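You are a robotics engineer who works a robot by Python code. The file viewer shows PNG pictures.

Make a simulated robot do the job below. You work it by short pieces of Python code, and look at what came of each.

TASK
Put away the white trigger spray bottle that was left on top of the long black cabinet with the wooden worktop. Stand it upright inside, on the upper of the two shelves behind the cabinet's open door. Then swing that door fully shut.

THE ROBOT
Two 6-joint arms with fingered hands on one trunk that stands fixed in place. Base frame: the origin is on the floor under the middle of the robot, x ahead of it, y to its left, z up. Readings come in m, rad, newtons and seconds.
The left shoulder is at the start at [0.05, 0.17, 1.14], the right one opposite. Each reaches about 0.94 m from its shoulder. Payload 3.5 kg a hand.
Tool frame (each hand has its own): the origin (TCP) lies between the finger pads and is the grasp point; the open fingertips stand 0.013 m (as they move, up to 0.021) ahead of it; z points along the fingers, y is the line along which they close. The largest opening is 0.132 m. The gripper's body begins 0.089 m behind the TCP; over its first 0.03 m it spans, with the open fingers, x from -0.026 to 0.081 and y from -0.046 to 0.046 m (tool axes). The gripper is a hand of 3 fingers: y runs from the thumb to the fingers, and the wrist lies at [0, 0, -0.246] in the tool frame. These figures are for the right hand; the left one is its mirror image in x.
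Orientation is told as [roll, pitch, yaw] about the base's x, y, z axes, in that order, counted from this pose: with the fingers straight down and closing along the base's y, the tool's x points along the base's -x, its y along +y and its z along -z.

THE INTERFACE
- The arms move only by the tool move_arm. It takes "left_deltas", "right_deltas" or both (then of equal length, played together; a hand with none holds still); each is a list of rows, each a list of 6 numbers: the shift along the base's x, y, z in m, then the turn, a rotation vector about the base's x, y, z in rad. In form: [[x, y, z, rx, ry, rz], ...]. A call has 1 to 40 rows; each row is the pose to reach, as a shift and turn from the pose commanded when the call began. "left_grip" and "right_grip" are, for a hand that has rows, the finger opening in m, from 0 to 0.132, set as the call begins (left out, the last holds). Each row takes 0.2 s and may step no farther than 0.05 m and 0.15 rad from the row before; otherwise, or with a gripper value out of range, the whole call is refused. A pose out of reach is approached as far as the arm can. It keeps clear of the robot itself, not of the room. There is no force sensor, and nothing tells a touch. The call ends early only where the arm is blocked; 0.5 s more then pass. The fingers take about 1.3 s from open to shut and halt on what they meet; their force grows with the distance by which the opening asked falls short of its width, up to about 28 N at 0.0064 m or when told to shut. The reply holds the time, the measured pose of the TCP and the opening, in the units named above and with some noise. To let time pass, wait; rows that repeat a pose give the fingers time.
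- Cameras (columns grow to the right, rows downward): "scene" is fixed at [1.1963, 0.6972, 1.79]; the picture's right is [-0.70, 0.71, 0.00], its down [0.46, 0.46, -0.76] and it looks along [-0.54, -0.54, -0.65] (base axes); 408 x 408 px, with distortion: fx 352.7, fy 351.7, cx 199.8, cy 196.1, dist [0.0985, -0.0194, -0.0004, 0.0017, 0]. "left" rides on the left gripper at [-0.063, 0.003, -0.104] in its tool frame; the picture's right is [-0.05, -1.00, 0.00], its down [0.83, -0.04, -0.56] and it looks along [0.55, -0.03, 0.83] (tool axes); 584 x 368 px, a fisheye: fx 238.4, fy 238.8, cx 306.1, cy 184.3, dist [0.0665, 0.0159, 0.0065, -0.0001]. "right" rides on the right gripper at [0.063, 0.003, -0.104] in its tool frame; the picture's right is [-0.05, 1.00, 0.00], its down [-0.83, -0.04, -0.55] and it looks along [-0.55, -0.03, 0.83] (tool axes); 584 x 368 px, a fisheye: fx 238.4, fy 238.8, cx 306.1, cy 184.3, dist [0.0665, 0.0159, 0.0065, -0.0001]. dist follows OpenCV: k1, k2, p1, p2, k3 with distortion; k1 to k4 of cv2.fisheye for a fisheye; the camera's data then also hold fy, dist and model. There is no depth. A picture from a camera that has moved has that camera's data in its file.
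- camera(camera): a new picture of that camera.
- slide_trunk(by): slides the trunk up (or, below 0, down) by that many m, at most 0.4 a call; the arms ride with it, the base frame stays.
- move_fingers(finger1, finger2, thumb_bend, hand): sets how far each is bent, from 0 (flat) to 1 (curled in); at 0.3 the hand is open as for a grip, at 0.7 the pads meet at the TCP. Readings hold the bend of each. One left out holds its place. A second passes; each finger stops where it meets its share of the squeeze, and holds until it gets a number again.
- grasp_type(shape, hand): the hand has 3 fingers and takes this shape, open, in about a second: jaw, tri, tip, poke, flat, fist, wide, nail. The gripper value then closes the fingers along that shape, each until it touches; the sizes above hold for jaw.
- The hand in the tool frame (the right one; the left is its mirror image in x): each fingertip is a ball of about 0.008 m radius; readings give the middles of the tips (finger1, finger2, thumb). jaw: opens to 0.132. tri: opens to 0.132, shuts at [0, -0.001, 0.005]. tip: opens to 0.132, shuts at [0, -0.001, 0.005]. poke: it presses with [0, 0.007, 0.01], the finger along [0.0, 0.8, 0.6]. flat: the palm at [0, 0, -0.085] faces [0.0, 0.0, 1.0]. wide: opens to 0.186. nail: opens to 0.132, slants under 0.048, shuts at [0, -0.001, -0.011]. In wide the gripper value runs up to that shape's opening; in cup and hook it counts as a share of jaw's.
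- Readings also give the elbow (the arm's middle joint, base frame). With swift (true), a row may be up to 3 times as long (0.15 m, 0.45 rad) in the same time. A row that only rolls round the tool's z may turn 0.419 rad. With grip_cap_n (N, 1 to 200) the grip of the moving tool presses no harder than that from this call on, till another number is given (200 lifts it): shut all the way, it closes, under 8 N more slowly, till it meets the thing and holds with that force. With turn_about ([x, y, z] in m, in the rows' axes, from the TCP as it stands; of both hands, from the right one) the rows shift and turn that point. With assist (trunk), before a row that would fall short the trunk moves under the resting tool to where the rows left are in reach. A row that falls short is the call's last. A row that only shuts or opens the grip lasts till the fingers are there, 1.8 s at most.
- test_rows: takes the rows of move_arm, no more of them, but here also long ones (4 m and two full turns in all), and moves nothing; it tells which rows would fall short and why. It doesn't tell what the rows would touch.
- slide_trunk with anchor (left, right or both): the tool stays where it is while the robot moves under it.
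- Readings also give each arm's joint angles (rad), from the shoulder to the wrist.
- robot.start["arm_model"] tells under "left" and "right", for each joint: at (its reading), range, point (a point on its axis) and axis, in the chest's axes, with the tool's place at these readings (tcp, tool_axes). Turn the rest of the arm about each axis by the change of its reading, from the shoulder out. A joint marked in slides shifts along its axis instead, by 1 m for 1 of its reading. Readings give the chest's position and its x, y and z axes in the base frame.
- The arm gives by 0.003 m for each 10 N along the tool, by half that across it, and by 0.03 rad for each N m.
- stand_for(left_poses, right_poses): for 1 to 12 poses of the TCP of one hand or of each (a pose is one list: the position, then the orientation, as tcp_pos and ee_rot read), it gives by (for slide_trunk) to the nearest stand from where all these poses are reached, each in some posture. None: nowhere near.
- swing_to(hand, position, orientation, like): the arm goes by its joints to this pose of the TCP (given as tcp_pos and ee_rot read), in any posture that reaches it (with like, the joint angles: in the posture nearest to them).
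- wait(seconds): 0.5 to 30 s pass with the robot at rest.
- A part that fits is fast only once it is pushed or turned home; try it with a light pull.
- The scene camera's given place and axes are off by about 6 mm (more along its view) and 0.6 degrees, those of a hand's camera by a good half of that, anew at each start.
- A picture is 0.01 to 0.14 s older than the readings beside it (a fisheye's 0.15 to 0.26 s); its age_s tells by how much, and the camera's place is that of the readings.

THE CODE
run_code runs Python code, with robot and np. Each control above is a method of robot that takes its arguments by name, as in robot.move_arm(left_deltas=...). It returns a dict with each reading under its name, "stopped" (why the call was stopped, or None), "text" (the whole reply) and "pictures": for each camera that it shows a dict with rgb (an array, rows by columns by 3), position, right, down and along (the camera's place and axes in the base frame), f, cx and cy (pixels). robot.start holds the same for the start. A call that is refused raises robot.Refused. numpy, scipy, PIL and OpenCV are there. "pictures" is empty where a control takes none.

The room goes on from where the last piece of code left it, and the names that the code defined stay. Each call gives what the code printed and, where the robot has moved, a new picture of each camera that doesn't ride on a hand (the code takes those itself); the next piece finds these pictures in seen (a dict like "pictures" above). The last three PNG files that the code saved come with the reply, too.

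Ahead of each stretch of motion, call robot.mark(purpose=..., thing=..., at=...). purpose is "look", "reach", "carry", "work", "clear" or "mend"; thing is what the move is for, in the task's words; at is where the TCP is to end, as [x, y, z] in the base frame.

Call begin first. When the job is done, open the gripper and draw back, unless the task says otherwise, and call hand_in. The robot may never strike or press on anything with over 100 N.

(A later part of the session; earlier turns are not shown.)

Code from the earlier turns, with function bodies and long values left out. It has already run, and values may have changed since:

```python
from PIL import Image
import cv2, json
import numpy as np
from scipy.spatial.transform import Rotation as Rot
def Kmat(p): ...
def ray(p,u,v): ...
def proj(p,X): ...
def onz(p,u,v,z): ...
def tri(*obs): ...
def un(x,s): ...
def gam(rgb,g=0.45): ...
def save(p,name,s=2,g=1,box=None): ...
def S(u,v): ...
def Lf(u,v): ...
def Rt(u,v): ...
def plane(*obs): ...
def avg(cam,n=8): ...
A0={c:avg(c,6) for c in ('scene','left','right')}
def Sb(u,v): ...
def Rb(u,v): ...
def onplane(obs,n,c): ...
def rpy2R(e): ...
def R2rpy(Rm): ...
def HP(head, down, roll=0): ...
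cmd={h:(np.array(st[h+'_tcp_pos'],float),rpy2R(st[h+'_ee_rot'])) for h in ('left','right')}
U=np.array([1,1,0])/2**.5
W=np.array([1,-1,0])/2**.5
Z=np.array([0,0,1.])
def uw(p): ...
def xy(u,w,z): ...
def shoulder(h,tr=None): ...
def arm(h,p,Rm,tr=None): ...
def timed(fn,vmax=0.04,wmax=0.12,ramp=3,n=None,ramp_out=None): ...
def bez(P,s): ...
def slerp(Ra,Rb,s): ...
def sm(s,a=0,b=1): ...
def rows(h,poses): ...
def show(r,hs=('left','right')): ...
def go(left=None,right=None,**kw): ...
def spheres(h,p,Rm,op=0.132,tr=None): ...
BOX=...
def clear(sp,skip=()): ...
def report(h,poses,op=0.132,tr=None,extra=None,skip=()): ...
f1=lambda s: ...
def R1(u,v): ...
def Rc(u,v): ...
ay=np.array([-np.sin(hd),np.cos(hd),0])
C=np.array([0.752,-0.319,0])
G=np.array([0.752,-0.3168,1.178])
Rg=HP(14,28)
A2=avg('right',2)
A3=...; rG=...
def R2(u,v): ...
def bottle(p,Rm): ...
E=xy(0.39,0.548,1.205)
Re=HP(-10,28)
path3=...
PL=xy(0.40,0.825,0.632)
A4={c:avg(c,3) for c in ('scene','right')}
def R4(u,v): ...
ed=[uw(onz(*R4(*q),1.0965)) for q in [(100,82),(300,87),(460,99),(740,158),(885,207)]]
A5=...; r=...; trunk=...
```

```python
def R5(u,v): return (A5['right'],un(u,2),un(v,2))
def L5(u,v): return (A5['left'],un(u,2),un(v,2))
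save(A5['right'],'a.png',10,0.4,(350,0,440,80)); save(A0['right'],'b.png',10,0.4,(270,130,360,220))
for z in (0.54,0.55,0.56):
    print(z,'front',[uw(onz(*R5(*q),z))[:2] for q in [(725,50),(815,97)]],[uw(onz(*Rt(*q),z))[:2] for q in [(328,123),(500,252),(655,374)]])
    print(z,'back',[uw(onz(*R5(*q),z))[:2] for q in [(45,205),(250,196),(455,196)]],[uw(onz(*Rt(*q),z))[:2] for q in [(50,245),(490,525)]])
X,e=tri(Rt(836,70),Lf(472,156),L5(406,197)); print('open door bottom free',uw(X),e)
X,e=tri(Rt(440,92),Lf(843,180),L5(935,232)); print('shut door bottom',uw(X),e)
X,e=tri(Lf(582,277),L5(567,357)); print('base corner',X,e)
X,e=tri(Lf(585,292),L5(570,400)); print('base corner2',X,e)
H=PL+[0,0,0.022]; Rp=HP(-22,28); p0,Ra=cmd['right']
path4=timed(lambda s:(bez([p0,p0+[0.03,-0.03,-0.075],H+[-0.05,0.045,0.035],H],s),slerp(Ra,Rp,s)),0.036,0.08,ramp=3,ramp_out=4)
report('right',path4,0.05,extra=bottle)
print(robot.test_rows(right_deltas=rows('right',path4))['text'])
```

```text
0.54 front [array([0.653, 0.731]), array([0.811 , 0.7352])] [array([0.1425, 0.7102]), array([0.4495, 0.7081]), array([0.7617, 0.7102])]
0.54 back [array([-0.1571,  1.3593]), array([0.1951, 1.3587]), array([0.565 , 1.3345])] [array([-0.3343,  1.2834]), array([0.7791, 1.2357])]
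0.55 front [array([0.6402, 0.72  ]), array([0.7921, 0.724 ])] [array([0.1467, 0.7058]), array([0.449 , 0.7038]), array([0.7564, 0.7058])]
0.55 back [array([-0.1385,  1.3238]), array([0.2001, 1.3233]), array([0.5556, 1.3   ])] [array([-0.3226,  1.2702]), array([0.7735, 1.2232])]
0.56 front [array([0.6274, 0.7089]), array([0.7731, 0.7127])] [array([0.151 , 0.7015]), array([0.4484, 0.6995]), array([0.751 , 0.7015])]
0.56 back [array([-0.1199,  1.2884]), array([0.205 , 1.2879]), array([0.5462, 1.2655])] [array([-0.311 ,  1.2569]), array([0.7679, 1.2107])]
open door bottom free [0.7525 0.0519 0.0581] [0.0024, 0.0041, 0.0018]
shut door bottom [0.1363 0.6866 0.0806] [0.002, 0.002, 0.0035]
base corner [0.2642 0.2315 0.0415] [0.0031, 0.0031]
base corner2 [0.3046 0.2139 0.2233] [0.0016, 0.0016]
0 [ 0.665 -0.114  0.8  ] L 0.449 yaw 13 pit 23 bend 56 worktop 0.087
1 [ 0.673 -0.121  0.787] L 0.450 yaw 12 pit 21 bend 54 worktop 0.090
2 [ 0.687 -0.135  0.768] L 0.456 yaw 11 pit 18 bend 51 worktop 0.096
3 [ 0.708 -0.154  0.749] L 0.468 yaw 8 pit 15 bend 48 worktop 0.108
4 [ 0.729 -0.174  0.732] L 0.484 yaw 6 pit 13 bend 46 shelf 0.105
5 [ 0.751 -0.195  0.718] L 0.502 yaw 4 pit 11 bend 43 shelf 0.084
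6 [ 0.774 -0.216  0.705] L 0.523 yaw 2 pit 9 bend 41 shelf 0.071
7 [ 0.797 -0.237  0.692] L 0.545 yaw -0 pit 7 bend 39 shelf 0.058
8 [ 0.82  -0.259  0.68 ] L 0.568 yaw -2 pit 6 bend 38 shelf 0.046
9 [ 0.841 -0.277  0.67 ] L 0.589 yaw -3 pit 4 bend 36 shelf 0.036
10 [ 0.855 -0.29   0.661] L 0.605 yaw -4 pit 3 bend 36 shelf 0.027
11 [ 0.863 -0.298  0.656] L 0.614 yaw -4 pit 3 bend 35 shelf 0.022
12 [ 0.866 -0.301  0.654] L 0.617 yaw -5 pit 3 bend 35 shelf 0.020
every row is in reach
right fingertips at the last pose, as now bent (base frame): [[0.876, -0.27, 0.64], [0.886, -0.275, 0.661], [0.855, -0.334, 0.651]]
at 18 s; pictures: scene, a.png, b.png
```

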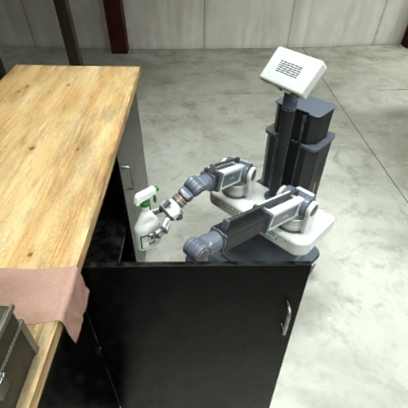

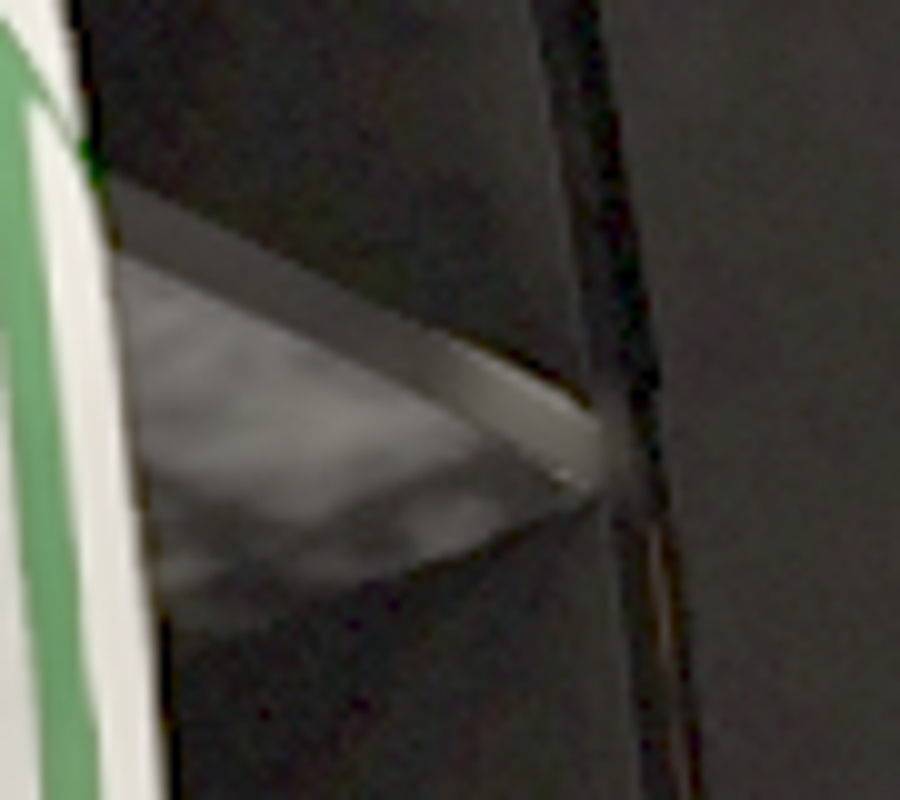

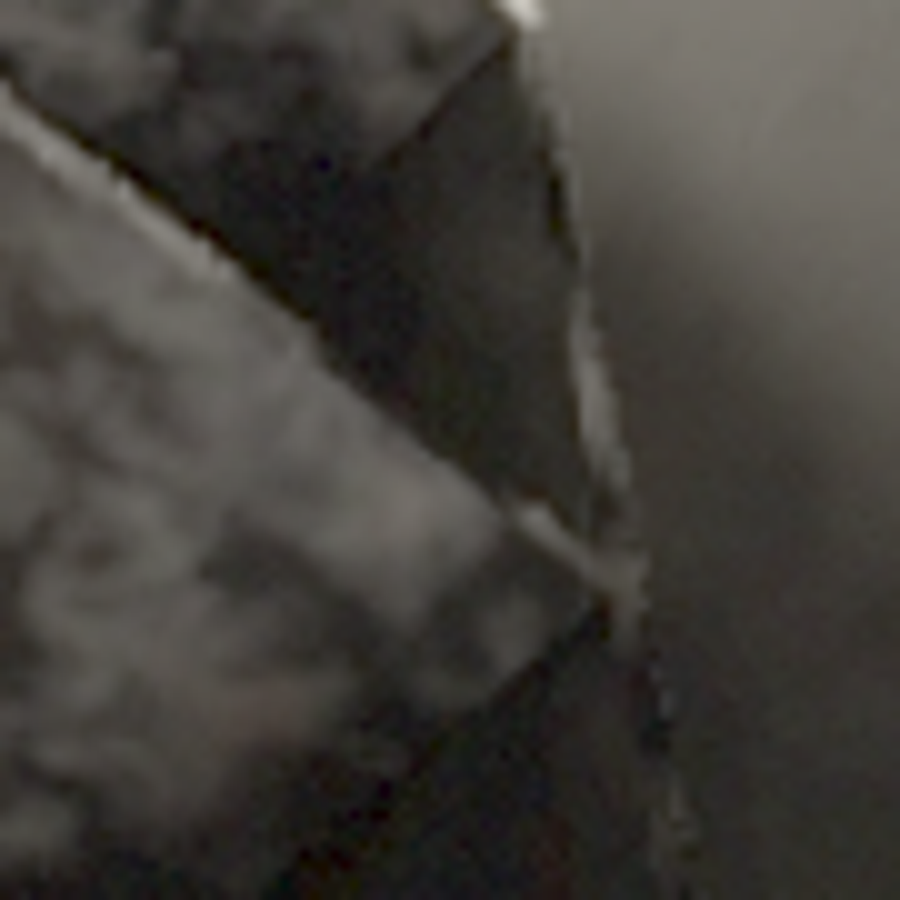

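```python
def C5(u,v): return (A5['right'],350+un(u,10),un(v,10))
def C0(u,v): return (A0['right'],270+un(u,10),130+un(v,10))
for a,b in [((595,492),(600,598)),((450,520),(505,630))]:
    X,e=tri(C5(*a),C0(*b)); print(uw(X),e)
from scipy.ndimage import map_coordinates, gaussian_filter
def ortho(p,z,ur,wr,res=0.002):
    uu,ww=np.meshgrid(np.arange(*ur,res),np.arange(*wr,res)); X=uu[...,None]*U+ww[...,None]*W+z*Z
    q=proj(p,X.reshape(-1,3)); g=np.log(p['rgb'].astype(float).mean(2)+2)
    return map_coordinates(g,[q[:,1],q[:,0]],order=1).reshape(uu.shape)
def bp(a): return gaussian_filter(a,2)-gaussian_filter(a,10)
def sweep(pa,pb,ur,wr,zs):
    o=[]
    for z in zs:
        a=bp(ortho(pa,z,ur,wr)); b=bp(ortho(pb,z,ur,wr)); m=8
        c=cv2.matchTemplate(a.astype(np.float32),b[m:-m,m:-m].astype(np.float32),cv2.TM_CCOEFF_NORMED); j,i=np.unravel_index(c.argmax(),c.shape)
        print('z %.3f ncc0 %.2f best %.2f du %.3f dw %.3f'%(z,c[m,m],c.max(),(i-m)*.002,(j-m)*.002))
sweep(A0['right'],A5['right'],(0.15,0.33),(0.78,0.98),np.arange(0.555,0.59,0.004))
im=np.hstack([ortho(p,0.572,(0.05,0.85),(0.65,1.3)) for p in (A0['right'],A5['right'])]); im=np.clip((im-1)/3,0,1)
Image.fromarray((im*255).astype(np.uint8)).resize((im.shape[1]*2,im.shape[0]*2)).save('a.png')
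```

```text
[0.7575 0.6991 0.5709] [0.0002, 0.0002]
[0.7432 0.7269 0.5723] [0.0002, 0.0002]
z 0.555 ncc0 -0.01 best 0.43 du -0.004 dw -0.016
z 0.559 ncc0 0.07 best 0.58 du -0.006 dw -0.016
z 0.563 ncc0 0.22 best 0.66 du -0.006 dw -0.014
z 0.567 ncc0 0.44 best 0.67 du -0.006 dw -0.008
z 0.571 ncc0 0.56 best 0.66 du -0.006 dw -0.002
z 0.575 ncc0 0.54 best 0.64 du -0.006 dw 0.002
z 0.579 ncc0 0.38 best 0.59 du -0.006 dw 0.006
z 0.583 ncc0 0.16 best 0.55 du -0.008 dw 0.012
z 0.587 ncc0 -0.04 best 0.52 du -0.010 dw 0.016
at 18 s; pictures: a.png
```

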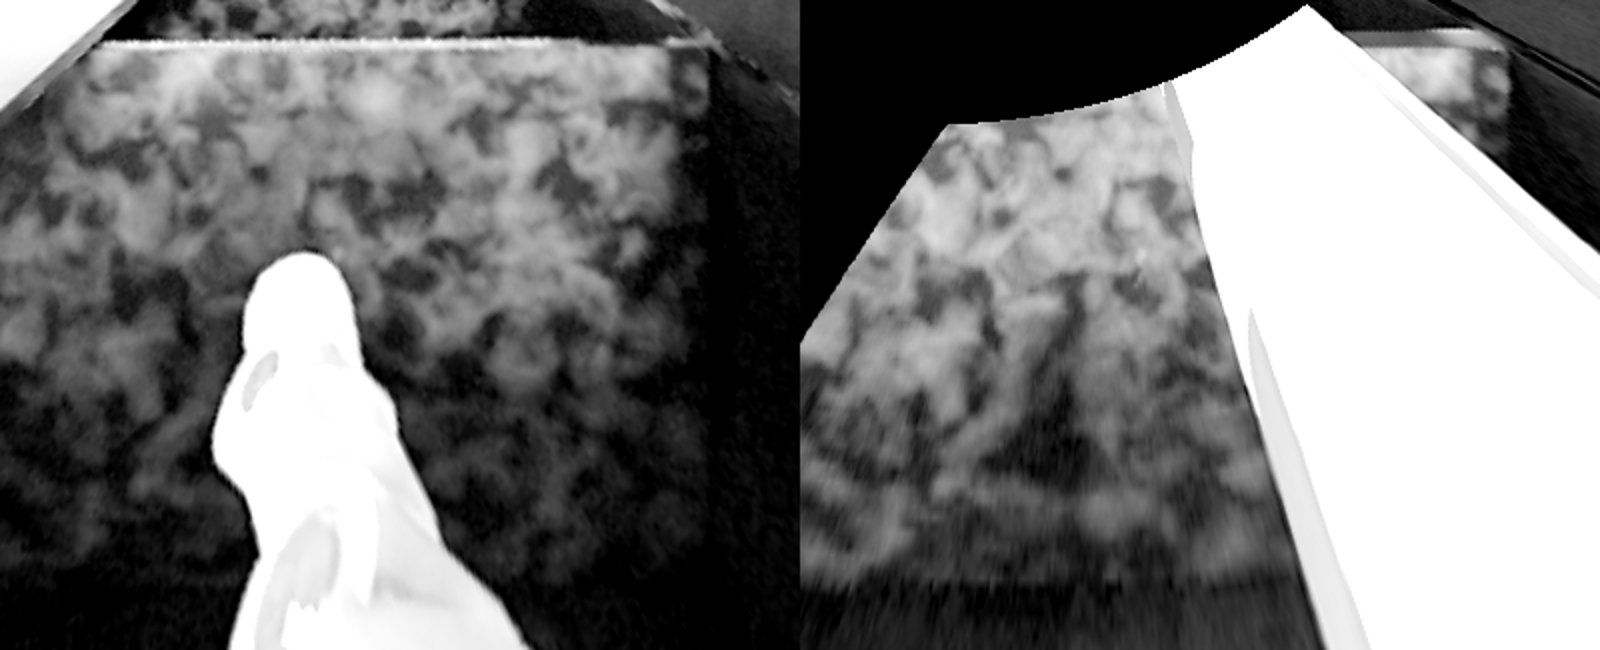

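```python
BOX['shelf']=([-0.5,0.695,0.55],[0.76,1.23,0.572])
PL=xy(0.40,0.825,0.653); H=PL+[0,0,0.021]; p0,Ra=cmd['right']
path4=timed(lambda s:(bez([p0,p0+[0.03,-0.03,-0.065],H+[-0.05,0.045,0.03],H],s),slerp(Ra,Rp,s)),0.036,0.08,ramp=3,ramp_out=4)
print(min(min(clear(spheres('right',p,Rm,0.05)+bottle(p,Rm)).values()) for p,Rm in path4))
robot.mark(purpose='carry',thing='white trigger spray bottle',at=[float(x) for x in PL])
r=go(right=path4); print(r['right_fingertips'])
A6={c:avg(c,5) for c in ('scene','right')}; save(A6['right'],'a.png',2,0.4); save(A6['scene'],'b.png',3,0.6)
im=np.hstack([ortho(p,0.572,(0.05,0.85),(0.65,1.3)) for p in (A5['right'],A6['right'])]); im=np.clip((im-1)/3.5,0,1)
Image.fromarray((im*255).astype(np.uint8)).resize((im.shape[1]*2,im.shape[0]*2)).save('c.png')
```

```text
0.01800000000000004
t 21.3 stopped None chest [0.0017, -0.0001, 0.7404]
right tcp [ 0.8638 -0.2999  0.6739] err [-0.0024  0.0006 -0.0001] roterr [-0.0028  0.0045  0.003 ] open 0.0492 q [0.082, 1.653, 0.0, 0.195, -0.45, -0.641, -1.061]
[[0.0116, 0.0312, 0.0056], [-0.0122, 0.0321, 0.0049], [0.0001, -0.0345, 0.0033]]
at 21 s; pictures: scene, a.png, b.png, c.png
```

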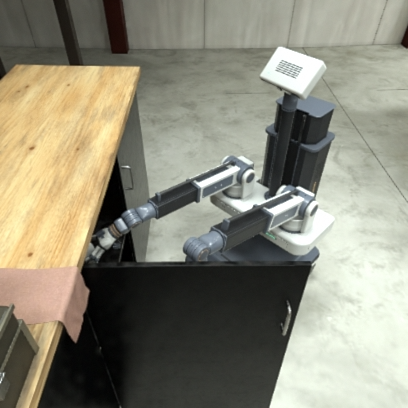

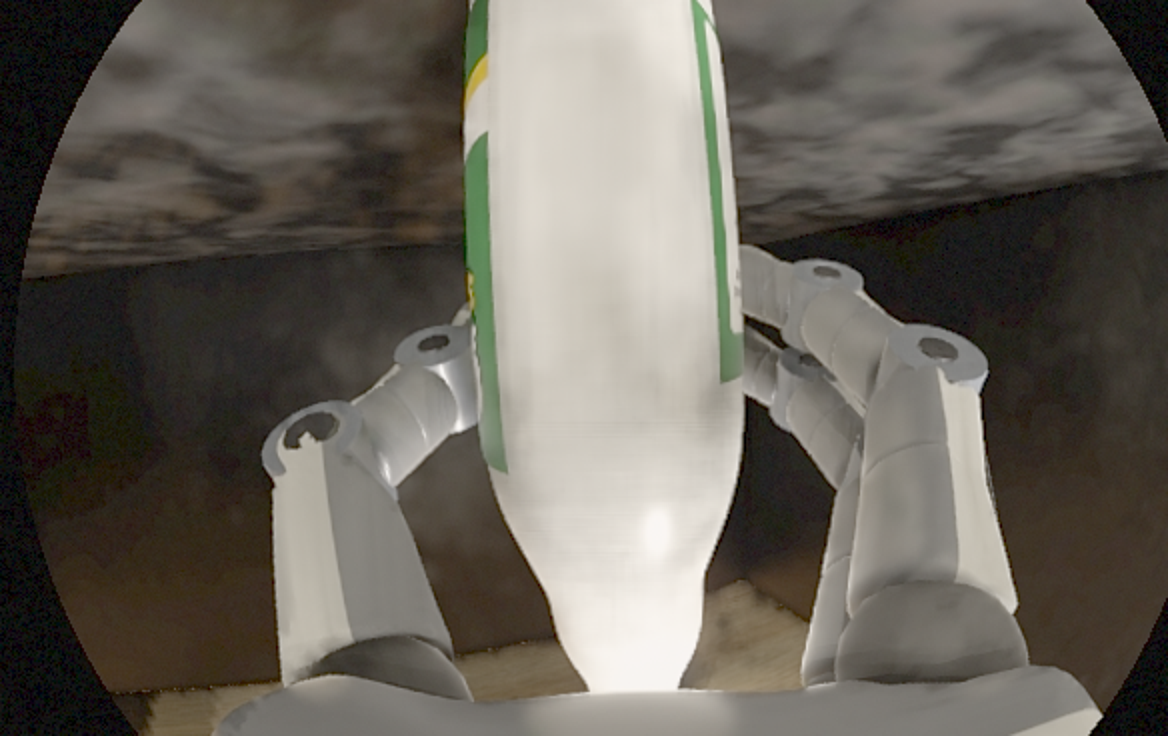

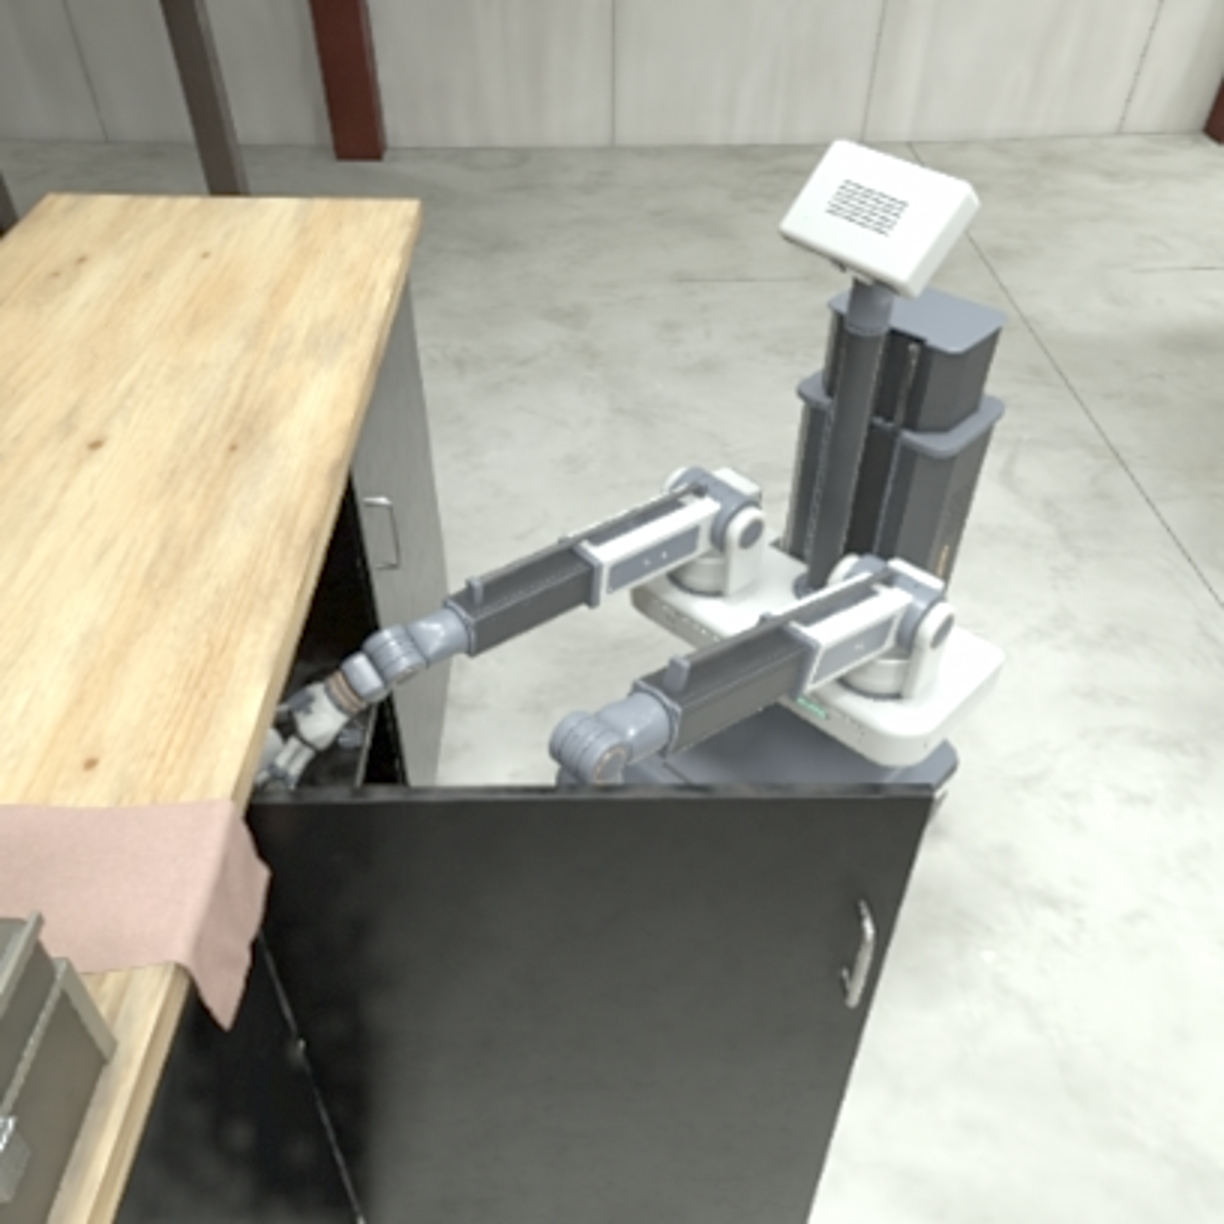

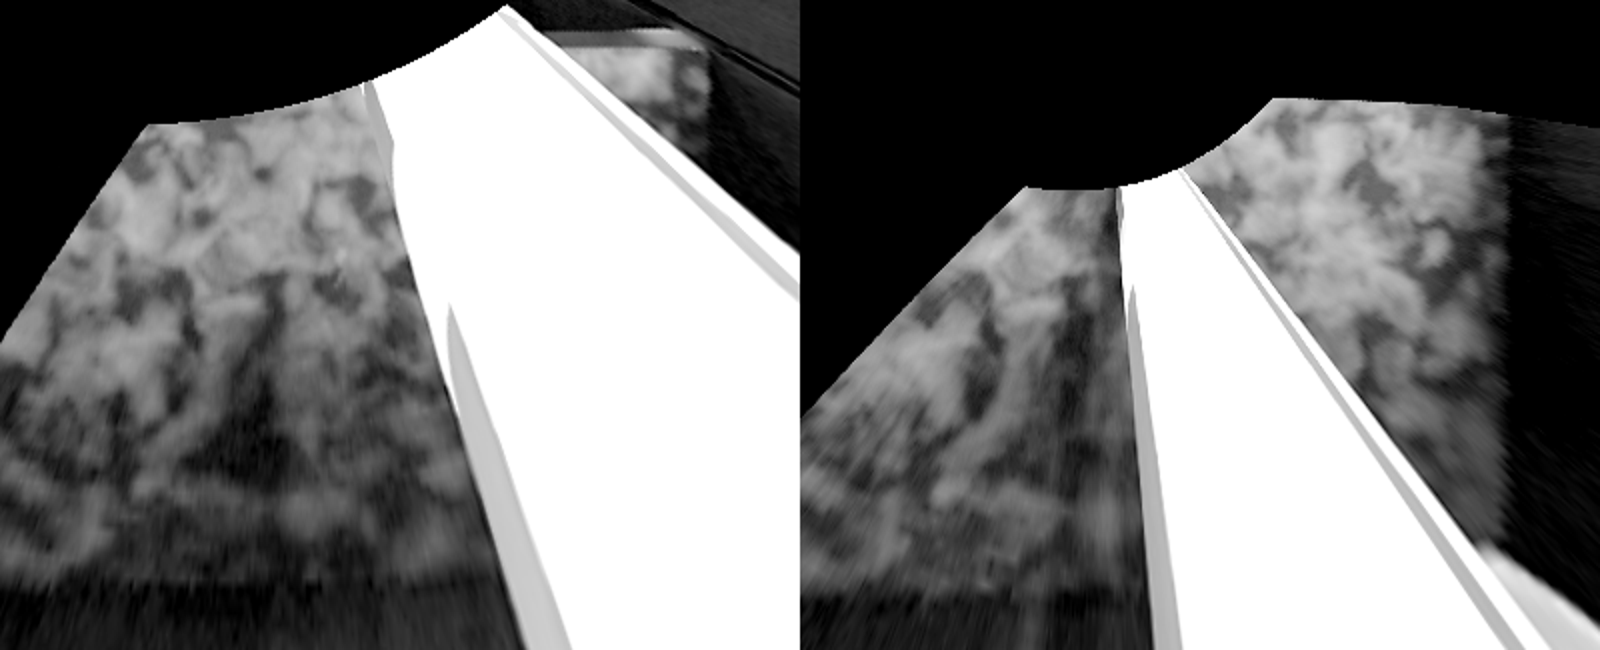

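```python
sweep(A0['right'],A6['right'],(0.53,0.72),(0.77,0.92),np.arange(0.568,0.579,0.002))
ims=[gam(p['rgb'],1)[0:260,220:385] for p in (A3['right'],A6['right'])]
Image.fromarray(np.hstack(ims)).resize((330*4,260*4),Image.BICUBIC).save('a.png')
# expected outline points in the scene picture after the lift
pts=np.array([onplane(Sb(*q),ay,C@ay+o) for q,o in [((400,140),0),((302,352),0),((405,985),0.025),((355,805),0.025),((574,878),0.025),((405,345),0)]])
T=lambda X,p,Rm:(X-np.array(rG['right_tcp_pos']))@rpy2R(rG['right_ee_rot'])@Rm.T+p
q=proj(A4['scene'],T(pts,np.array([0.6625,-0.1106,1.2042]),Rot.from_rotvec([-0.0025,-0.0005,0.0061]).as_matrix()@Re))
im=np.array(Image.fromarray(gam(A4['scene']['rgb'],1.2)).crop((100,65,180,180)).resize((800,1150),Image.BICUBIC))
for u,v in q: cv2.circle(im,(int((u-100+.5)*10),int((v-65+.5)*10)),5,(255,0,0),-1)
Image.fromarray(im).save('b.png')
```

```text
z 0.568 ncc0 0.36 best 0.98 du -0.016 dw -0.004
z 0.570 ncc0 0.62 best 0.99 du -0.010 dw -0.004
z 0.572 ncc0 0.88 best 0.98 du -0.004 dw -0.002
z 0.574 ncc0 0.96 best 0.96 du 0.000 dw 0.000
z 0.576 ncc0 0.78 best 0.93 du 0.006 dw 0.002
z 0.578 ncc0 0.47 best 0.89 du 0.012 dw 0.004
at 21 s; pictures: a.png, b.png
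```

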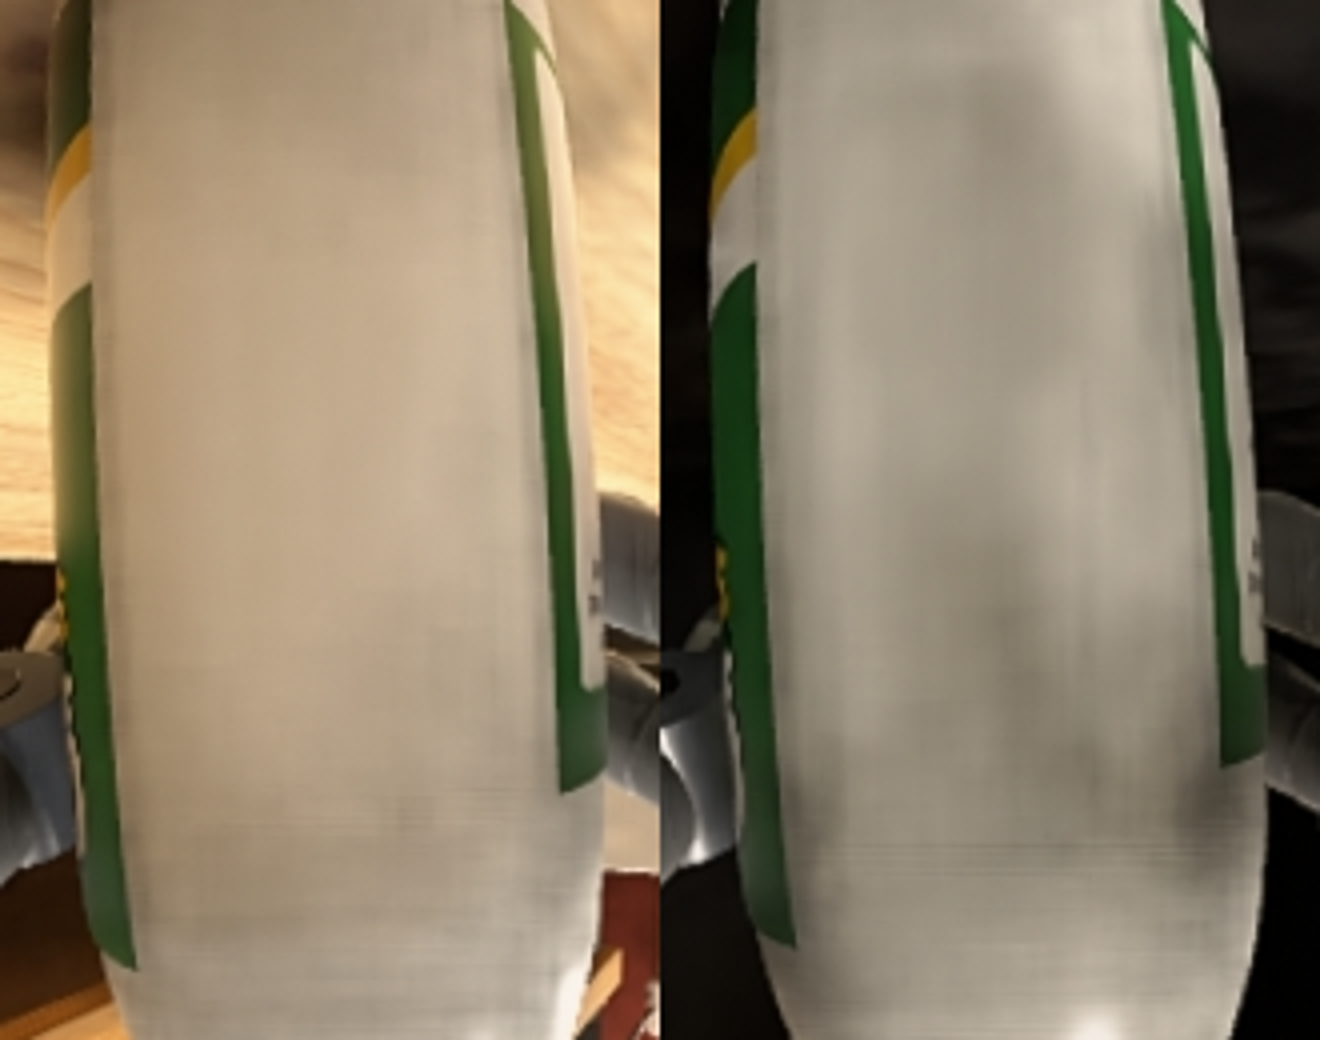

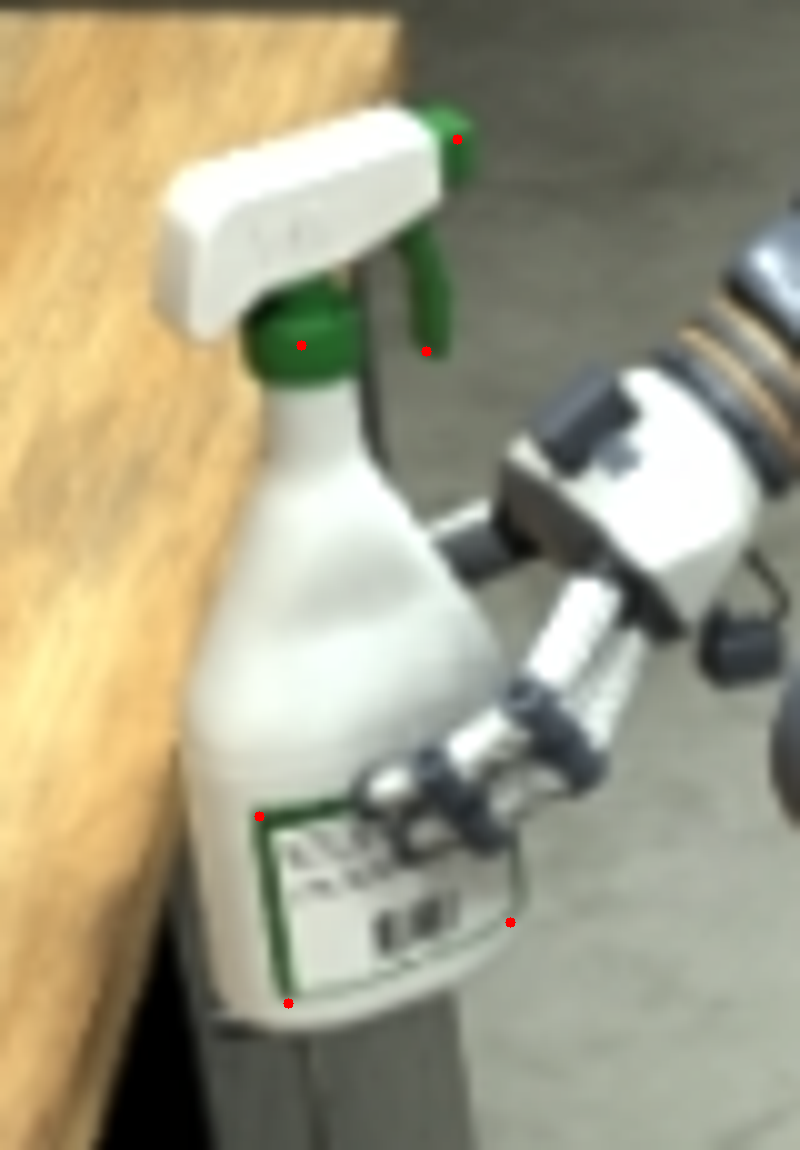

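```python
PL=xy(0.40,0.825,0.654); p0,Ra=cmd['right']
robot.mark(purpose='carry',thing='white trigger spray bottle',at=[float(x) for x in PL])
r=go(right=[(p0+(PL-p0)*s,Rp) for s in (0.25,0.58,0.82,0.95,1.0)]); print(r['right_fingertips'])
A7=avg('right',4)
ims=[gam(p['rgb'],1)[0:260,220:385] for p in (A3['right'],A6['right'],A7)]
Image.fromarray(np.hstack(ims)).resize((495*3,260*3),Image.BICUBIC).save('a.png')
```

```text
t 22.6 stopped None chest [0.0013, -0.0, 0.7405]
right tcp [ 0.8651 -0.3001  0.6552] err [-0.0011  0.0004  0.0012] roterr [-0.0021  0.001   0.0066] open 0.0496 q [0.08, 1.623, 0.0, 0.195, -0.469, -0.613, -1.035]
[[0.0116, 0.0312, 0.0056], [-0.0126, 0.0308, 0.005], [0.0001, -0.0345, 0.0033]]
at 23 s; pictures: scene, a.png
```

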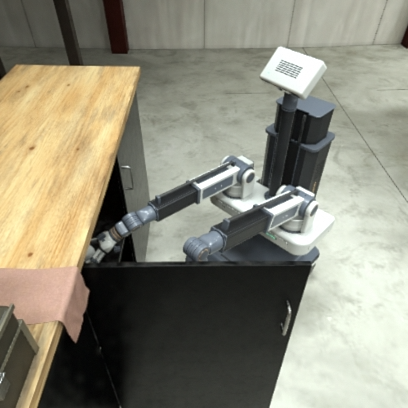

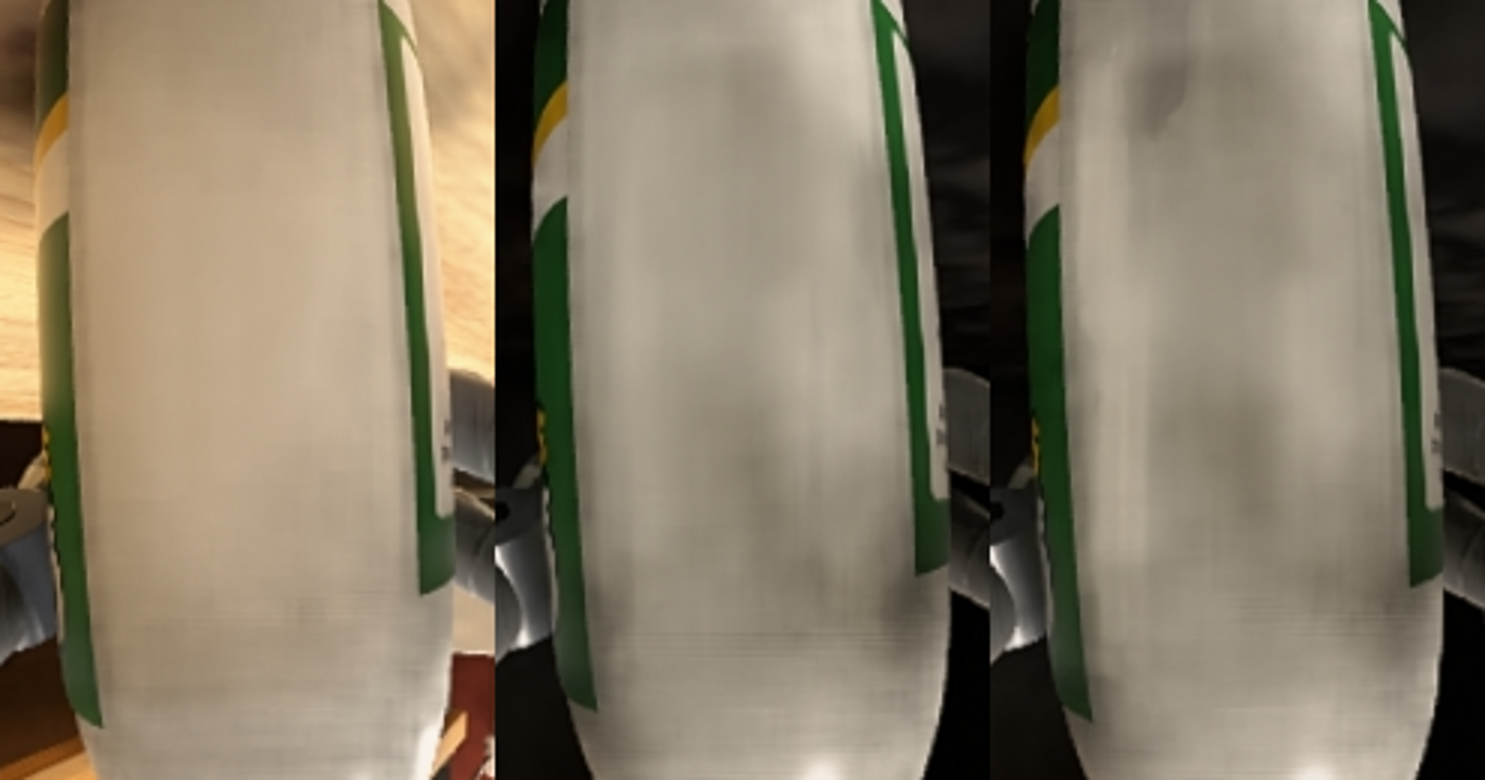

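```python
B=PL+np.array([-0.150,0.061,0.05])
path5=timed(lambda s:(PL+(B-PL)*s,Rp),0.036,0.1,ramp=3,ramp_out=2)
robot.mark(purpose='clear',thing='white trigger spray bottle',at=[float(x) for x in B])
r=go(right=[(PL,Rp)],right_grip=0.11)
if r['right_opening']>0.09:
    r=go(right=path5)
A8={c:avg(c,5) for c in ('scene','right')}
Image.fromarray(gam(A8['right']['rgb'],0.5)[::-1,::-1]).resize((1168,736),Image.BICUBIC).save('a.png'); save(A8['scene'],'b.png',3,0.6)
```

```text
t 24.3 stopped None chest [0.0012, -0.0, 0.7404]
right tcp [ 0.8649 -0.3006  0.6537] err [-0.0013 -0.0001 -0.0003] roterr [-0.0025  0.     -0.0044] open 0.1103 q [0.079, 1.62, 0.0, 0.195, -0.487, -0.614, -1.016]
t 26.8 stopped None chest [0.0011, 0.0001, 0.7404]
right tcp [ 0.7151 -0.2388  0.7032] err [-0.0011  0.0007 -0.0008] roterr [-0.0025  0.     -0.0044] open 0.1108 q [-0.028, 1.74, 0.0, 0.049, -0.538, -0.771, -0.965]
at 27 s; pictures: scene, a.png, b.png
```

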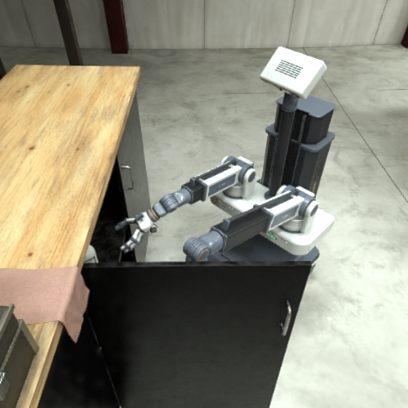

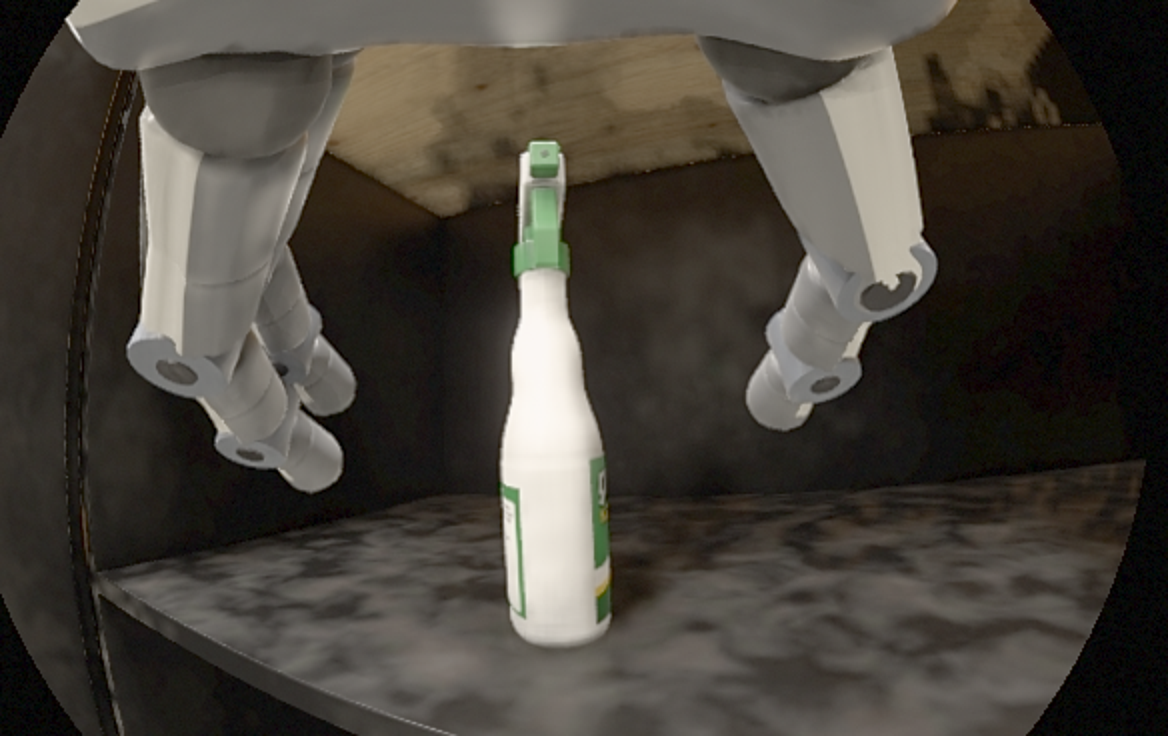

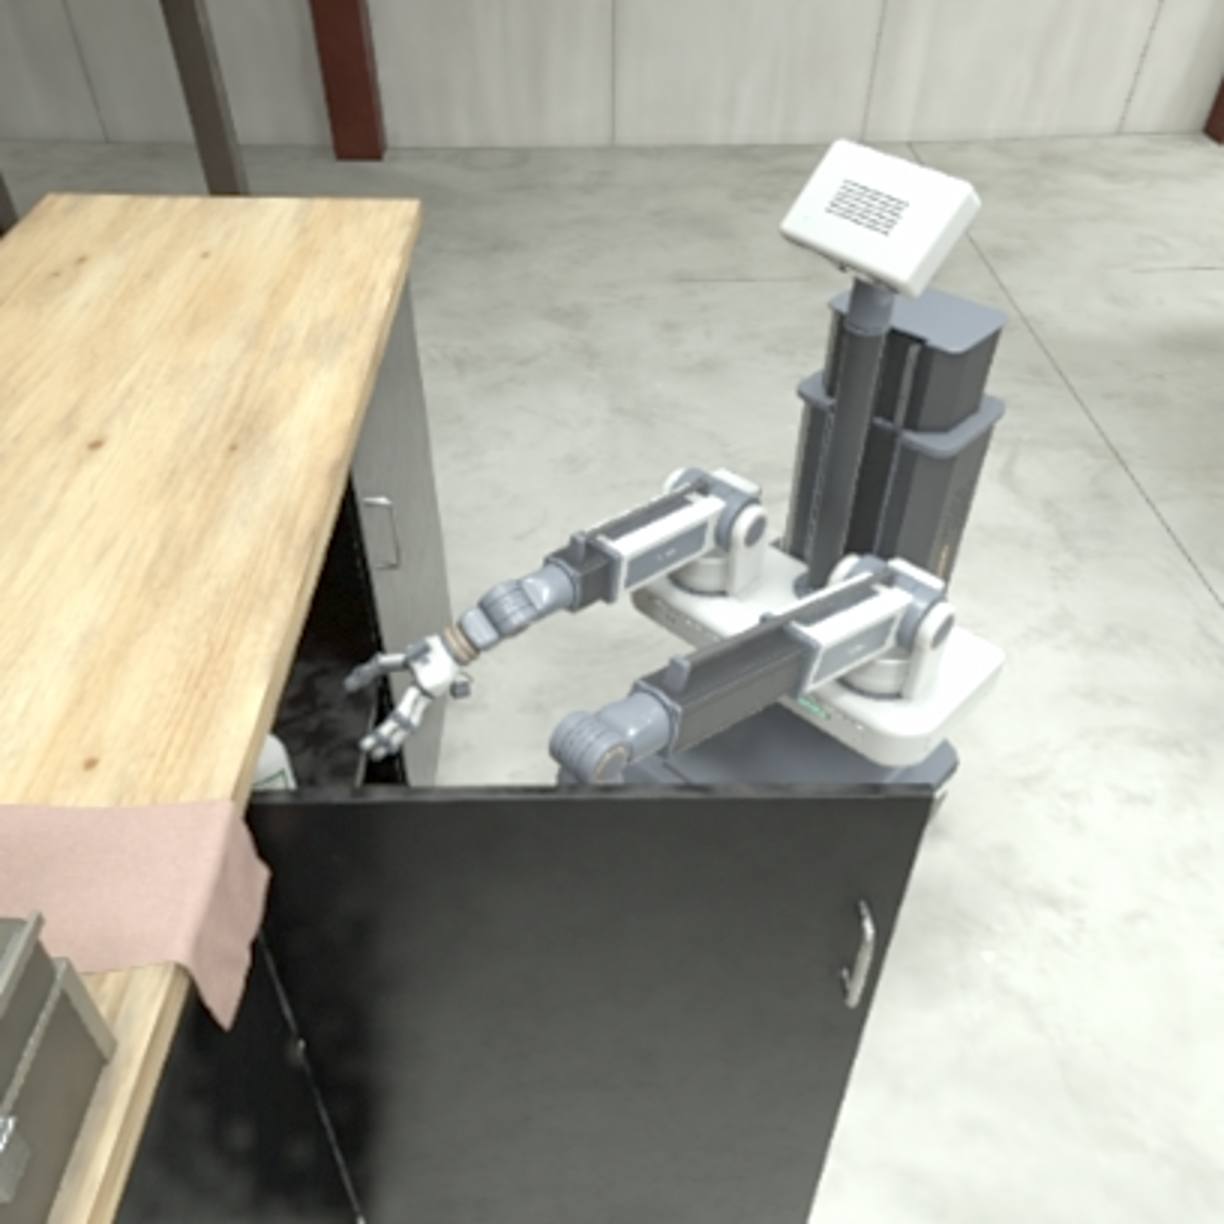

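```python
def R8(u,v): return (A8['right'],583-un(u,2),367-un(v,2))
print('bottle foot near edge',uw(onz(*R8(560,646),0.574)),'shelf edge',[uw(onz(*R8(*q),0.574)) for q in [(100,572),(280,672),(440,728)]])
print('door top (scene)',[uw(onz(*S(*q),1.058)) for q in [(255,789),(935,786),(255,801),(932,798)]])
print('door top (left0)',[uw(onz(*Lf(*q),1.058)) for q in [(90,461),(70,447),(235,0),(188,0),(130,275),(92,260)]])
print('handle of open door',[uw(onplane(S(*q),U,0.773)) for q in [(862,903),(845,975)]],[uw(onplane(S(*q),U,0.81)) for q in [(872,925),(852,1003)]])
print('cart wheel',tri(Lf(170,472),L5(115,542)),'post',tri(Lf(122,447),L5(63,505)))
BOX['opendoor']=([0.745,0.045,0.045],[0.777,0.70,1.06]); BOX['ohandle']=([0.77,0.085,0.765],[0.82,0.125,0.905]); BOX['shutdoor'][0][1]=0.678; BOX['handle'][0][1]=0.635
# right arm: tuck in, planned in arm terms
def from_arm(h,Ln,yaw,pit,Rm):
    y,p=np.radians([yaw,pit]); wr=shoulder(h)+Ln*np.array([np.cos(p)*np.cos(y),np.cos(p)*np.sin(y),np.sin(p)]); return wr+0.246*Rm[:,2],Rm
a0=arm('right',*cmd['right'])
def fR(s):
    k=sm(s,0,0.7)*0.5+0.5*min(1,s/0.7); y=sm(s,0.25,1)
    return from_arm('right',a0['L']+(0.432-a0['L'])*sm(s,0,0.4),a0['yaw']+(-37-a0['yaw'])*y,a0['pit']+(31-a0['pit'])*k,HP(-22-15*y,28+(79-28)*k))
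# left hand: round the door's free edge
HU,HW=0.773,0.680; RC=0.535; ZC=0.65
pL,RL=cmd['left']; PC=xy(0.818,0.135,ZC); RC0=HP(-51,10,-90)
def fL(s): return bez([pL,xy(0.59,0.08,0.68),xy(0.68,-0.12,0.66),xy(0.86,-0.10,ZC),xy(0.835,0.03,ZC),PC],s),slerp(RL,RC0,sm(s,0.0,1.0)*0.5+0.5*s)
pathL=timed(fL,0.042,0.12); pathR=timed(fR,0.042,0.12,n=len(pathL)); print(len(pathL),len(timed(fR,0.042,0.12)))
report('right',pathR,0.11); report('left',pathL,0.0)
sp=spheres('right',*pathR[-1],0.11); print('right from hinge',min(np.linalg.norm(uw(c)[:2]-[HU,HW])-r_ for c,r_ in sp))
print(robot.test_rows(left_deltas=rows('left',pathL),right_deltas=rows('right',pathR))['text'])
```

```text
bottle foot near edge [0.3804 0.7844 0.574 ] shelf edge [array([0.7488, 0.7002, 0.574 ]), array([0.4926, 0.6982, 0.574 ]), array([0.3989, 0.701 , 0.574 ])]
door top (scene) [array([0.744 , 0.6483, 1.058 ]), array([0.7438, 0.0598, 1.058 ]), array([0.7569, 0.6451, 1.058 ]), array([0.7568, 0.0656, 1.058 ])]
door top (left0) [array([0.7471, 0.0665, 1.058 ]), array([0.7627, 0.0642, 1.058 ]), array([0.748, 0.35 , 1.058]), array([0.7625, 0.3401, 1.058 ]), array([0.7448, 0.2345, 1.058 ]), array([0.7647, 0.2251, 1.058 ])]
handle of open door [array([0.773 , 0.108 , 0.9256]), array([0.773 , 0.1062, 0.8015])] [array([0.81  , 0.1102, 0.9487]), array([0.81  , 0.1088, 0.8164])]
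cart wheel (array([-0.6264,  2.0527,  0.1023]), [0.0063, 0.0063]) post (array([-0.5965,  2.4603,  0.0229]), [0.0028, 0.0028])
22 14
0 [ 0.714 -0.239  0.704] L 0.472 yaw 1 pit 10 bend 45 shutdoor 0.107
1 [ 0.707 -0.238  0.703] L 0.469 yaw 1 pit 11 bend 47 shutdoor 0.104
2 [ 0.693 -0.235  0.701] L 0.464 yaw 1 pit 12 bend 51 shutdoor 0.099
3 [ 0.674 -0.232  0.698] L 0.457 yaw 1 pit 14 bend 56 shutdoor 0.094
4 [ 0.654 -0.228  0.696] L 0.450 yaw 1 pit 15 bend 61 shutdoor 0.091
5 [ 0.633 -0.224  0.694] L 0.443 yaw 1 pit 17 bend 66 shutdoor 0.089
6 [ 0.613 -0.224  0.693] L 0.438 yaw 1 pit 19 bend 71 shutdoor 0.085
7 [ 0.593 -0.229  0.693] L 0.434 yaw -0 pit 20 bend 76 shutdoor 0.081
8 [ 0.573 -0.237  0.694] L 0.432 yaw -2 pit 22 bend 81 shutdoor 0.078
9 [ 0.554 -0.248  0.697] L 0.432 yaw -4 pit 23 bend 86 handle 0.069
10 [ 0.535 -0.261  0.7  ] L 0.432 yaw -7 pit 25 bend 91 handle 0.061
11 [ 0.515 -0.275  0.704] L 0.432 yaw -9 pit 26 bend 95 handle 0.059
12 [ 0.496 -0.289  0.708] L 0.432 yaw -12 pit 28 bend 99 handle 0.061
13 [ 0.478 -0.303  0.711] L 0.432 yaw -15 pit 29 bend 102 handle 0.066
14 [ 0.459 -0.317  0.715] L 0.432 yaw -18 pit 30 bend 106 handle 0.074
15 [ 0.441 -0.332  0.719] L 0.432 yaw -21 pit 31 bend 109 handle 0.076
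16 [ 0.426 -0.35   0.721] L 0.432 yaw -25 pit 31 bend 110 handle 0.076
17 [ 0.415 -0.371  0.721] L 0.432 yaw -28 pit 31 bend 110 handle 0.069
18 [ 0.403 -0.392  0.721] L 0.432 yaw -32 pit 31 bend 110 handle 0.063
19 [ 0.393 -0.408  0.721] L 0.432 yaw -35 pit 31 bend 110 handle 0.065
20 [ 0.386 -0.418  0.721] L 0.432 yaw -36 pit 31 bend 110 handle 0.068
21 [ 0.383 -0.421  0.721] L 0.432 yaw -37 pit 31 bend 110 handle 0.070
0 [0.678 0.175 0.686] L 0.657 yaw 0 pit 17 bend 107 opendoor 0.072
1 [0.664 0.188 0.685] L 0.643 yaw 2 pit 17 bend 107 opendoor 0.072
2 [0.64  0.212 0.685] L 0.620 yaw 5 pit 18 bend 107 opendoor 0.071
3 [0.613 0.241 0.683] L 0.595 yaw 9 pit 18 bend 108 opendoor 0.067
4 [0.588 0.272 0.682] L 0.575 yaw 13 pit 19 bend 108 opendoor 0.062
5 [0.564 0.304 0.68 ] L 0.559 yaw 18 pit 19 bend 109 opendoor 0.053
6 [0.542 0.338 0.678] L 0.550 yaw 24 pit 19 bend 109 opendoor 0.040
7 [0.523 0.373 0.675] L 0.548 yaw 30 pit 19 bend 110 opendoor 0.024
8 [0.508 0.409 0.672] L 0.553 yaw 36 pit 18 bend 111 opendoor 0.010
9 [0.496 0.447 0.669] L 0.568 yaw 41 pit 16 bend 111 opendoor -0.009
10 [0.49  0.487 0.666] L 0.592 yaw 47 pit 14 bend 112 opendoor 0.029
11 [0.492 0.523 0.663] L 0.622 yaw 51 pit 12 bend 113 opendoor 0.056
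12 [0.501 0.55  0.659] L 0.651 yaw 54 pit 10 bend 114 opendoor 0.063
13 [0.516 0.569 0.657] L 0.677 yaw 55 pit 8 bend 114 opendoor 0.066
14 [0.534 0.581 0.655] L 0.697 yaw 56 pit 6 bend 113 opendoor 0.062
15 [0.556 0.583 0.653] L 0.711 yaw 56 pit 4 bend 112 opendoor 0.053
16 [0.581 0.576 0.652] L 0.718 yaw 55 pit 2 bend 110 opendoor 0.043
17 [0.609 0.558 0.651] L 0.716 yaw 53 pit -0 bend 107 opendoor 0.029
18 [0.637 0.531 0.65 ] L 0.707 yaw 51 pit -2 bend 103 opendoor 0.028
19 [0.658 0.505 0.65 ] L 0.697 yaw 49 pit -3 bend 100 opendoor 0.021
20 [0.67  0.488 0.65 ] L 0.692 yaw 47 pit -4 bend 98 opendoor 0.017
21 [0.674 0.483 0.65 ] L 0.690 yaw 47 pit -4 bend 97 opendoor 0.016
right from hinge 0.7326657194878897
left hand would fall short: row 16, 17, 18, 19 (row 16: joint 3, 5 at its end (1 is at the shoulder); short by 0.021 m and 0.105 rad; another posture of the arm reaches the last pose; with assist the robot looks for a place from which the rows are in reach)
left fingertips at the last pose, as now bent (base frame): [[0.677, 0.497, 0.579], [0.658, 0.481, 0.579], [0.683, 0.47, 0.726]]
right fingertips at the last pose, as now bent (base frame): [[0.411, -0.365, 0.712], [0.43, -0.379, 0.716], [0.344, -0.474, 0.716]]
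at 27 s; pictures: scene
```

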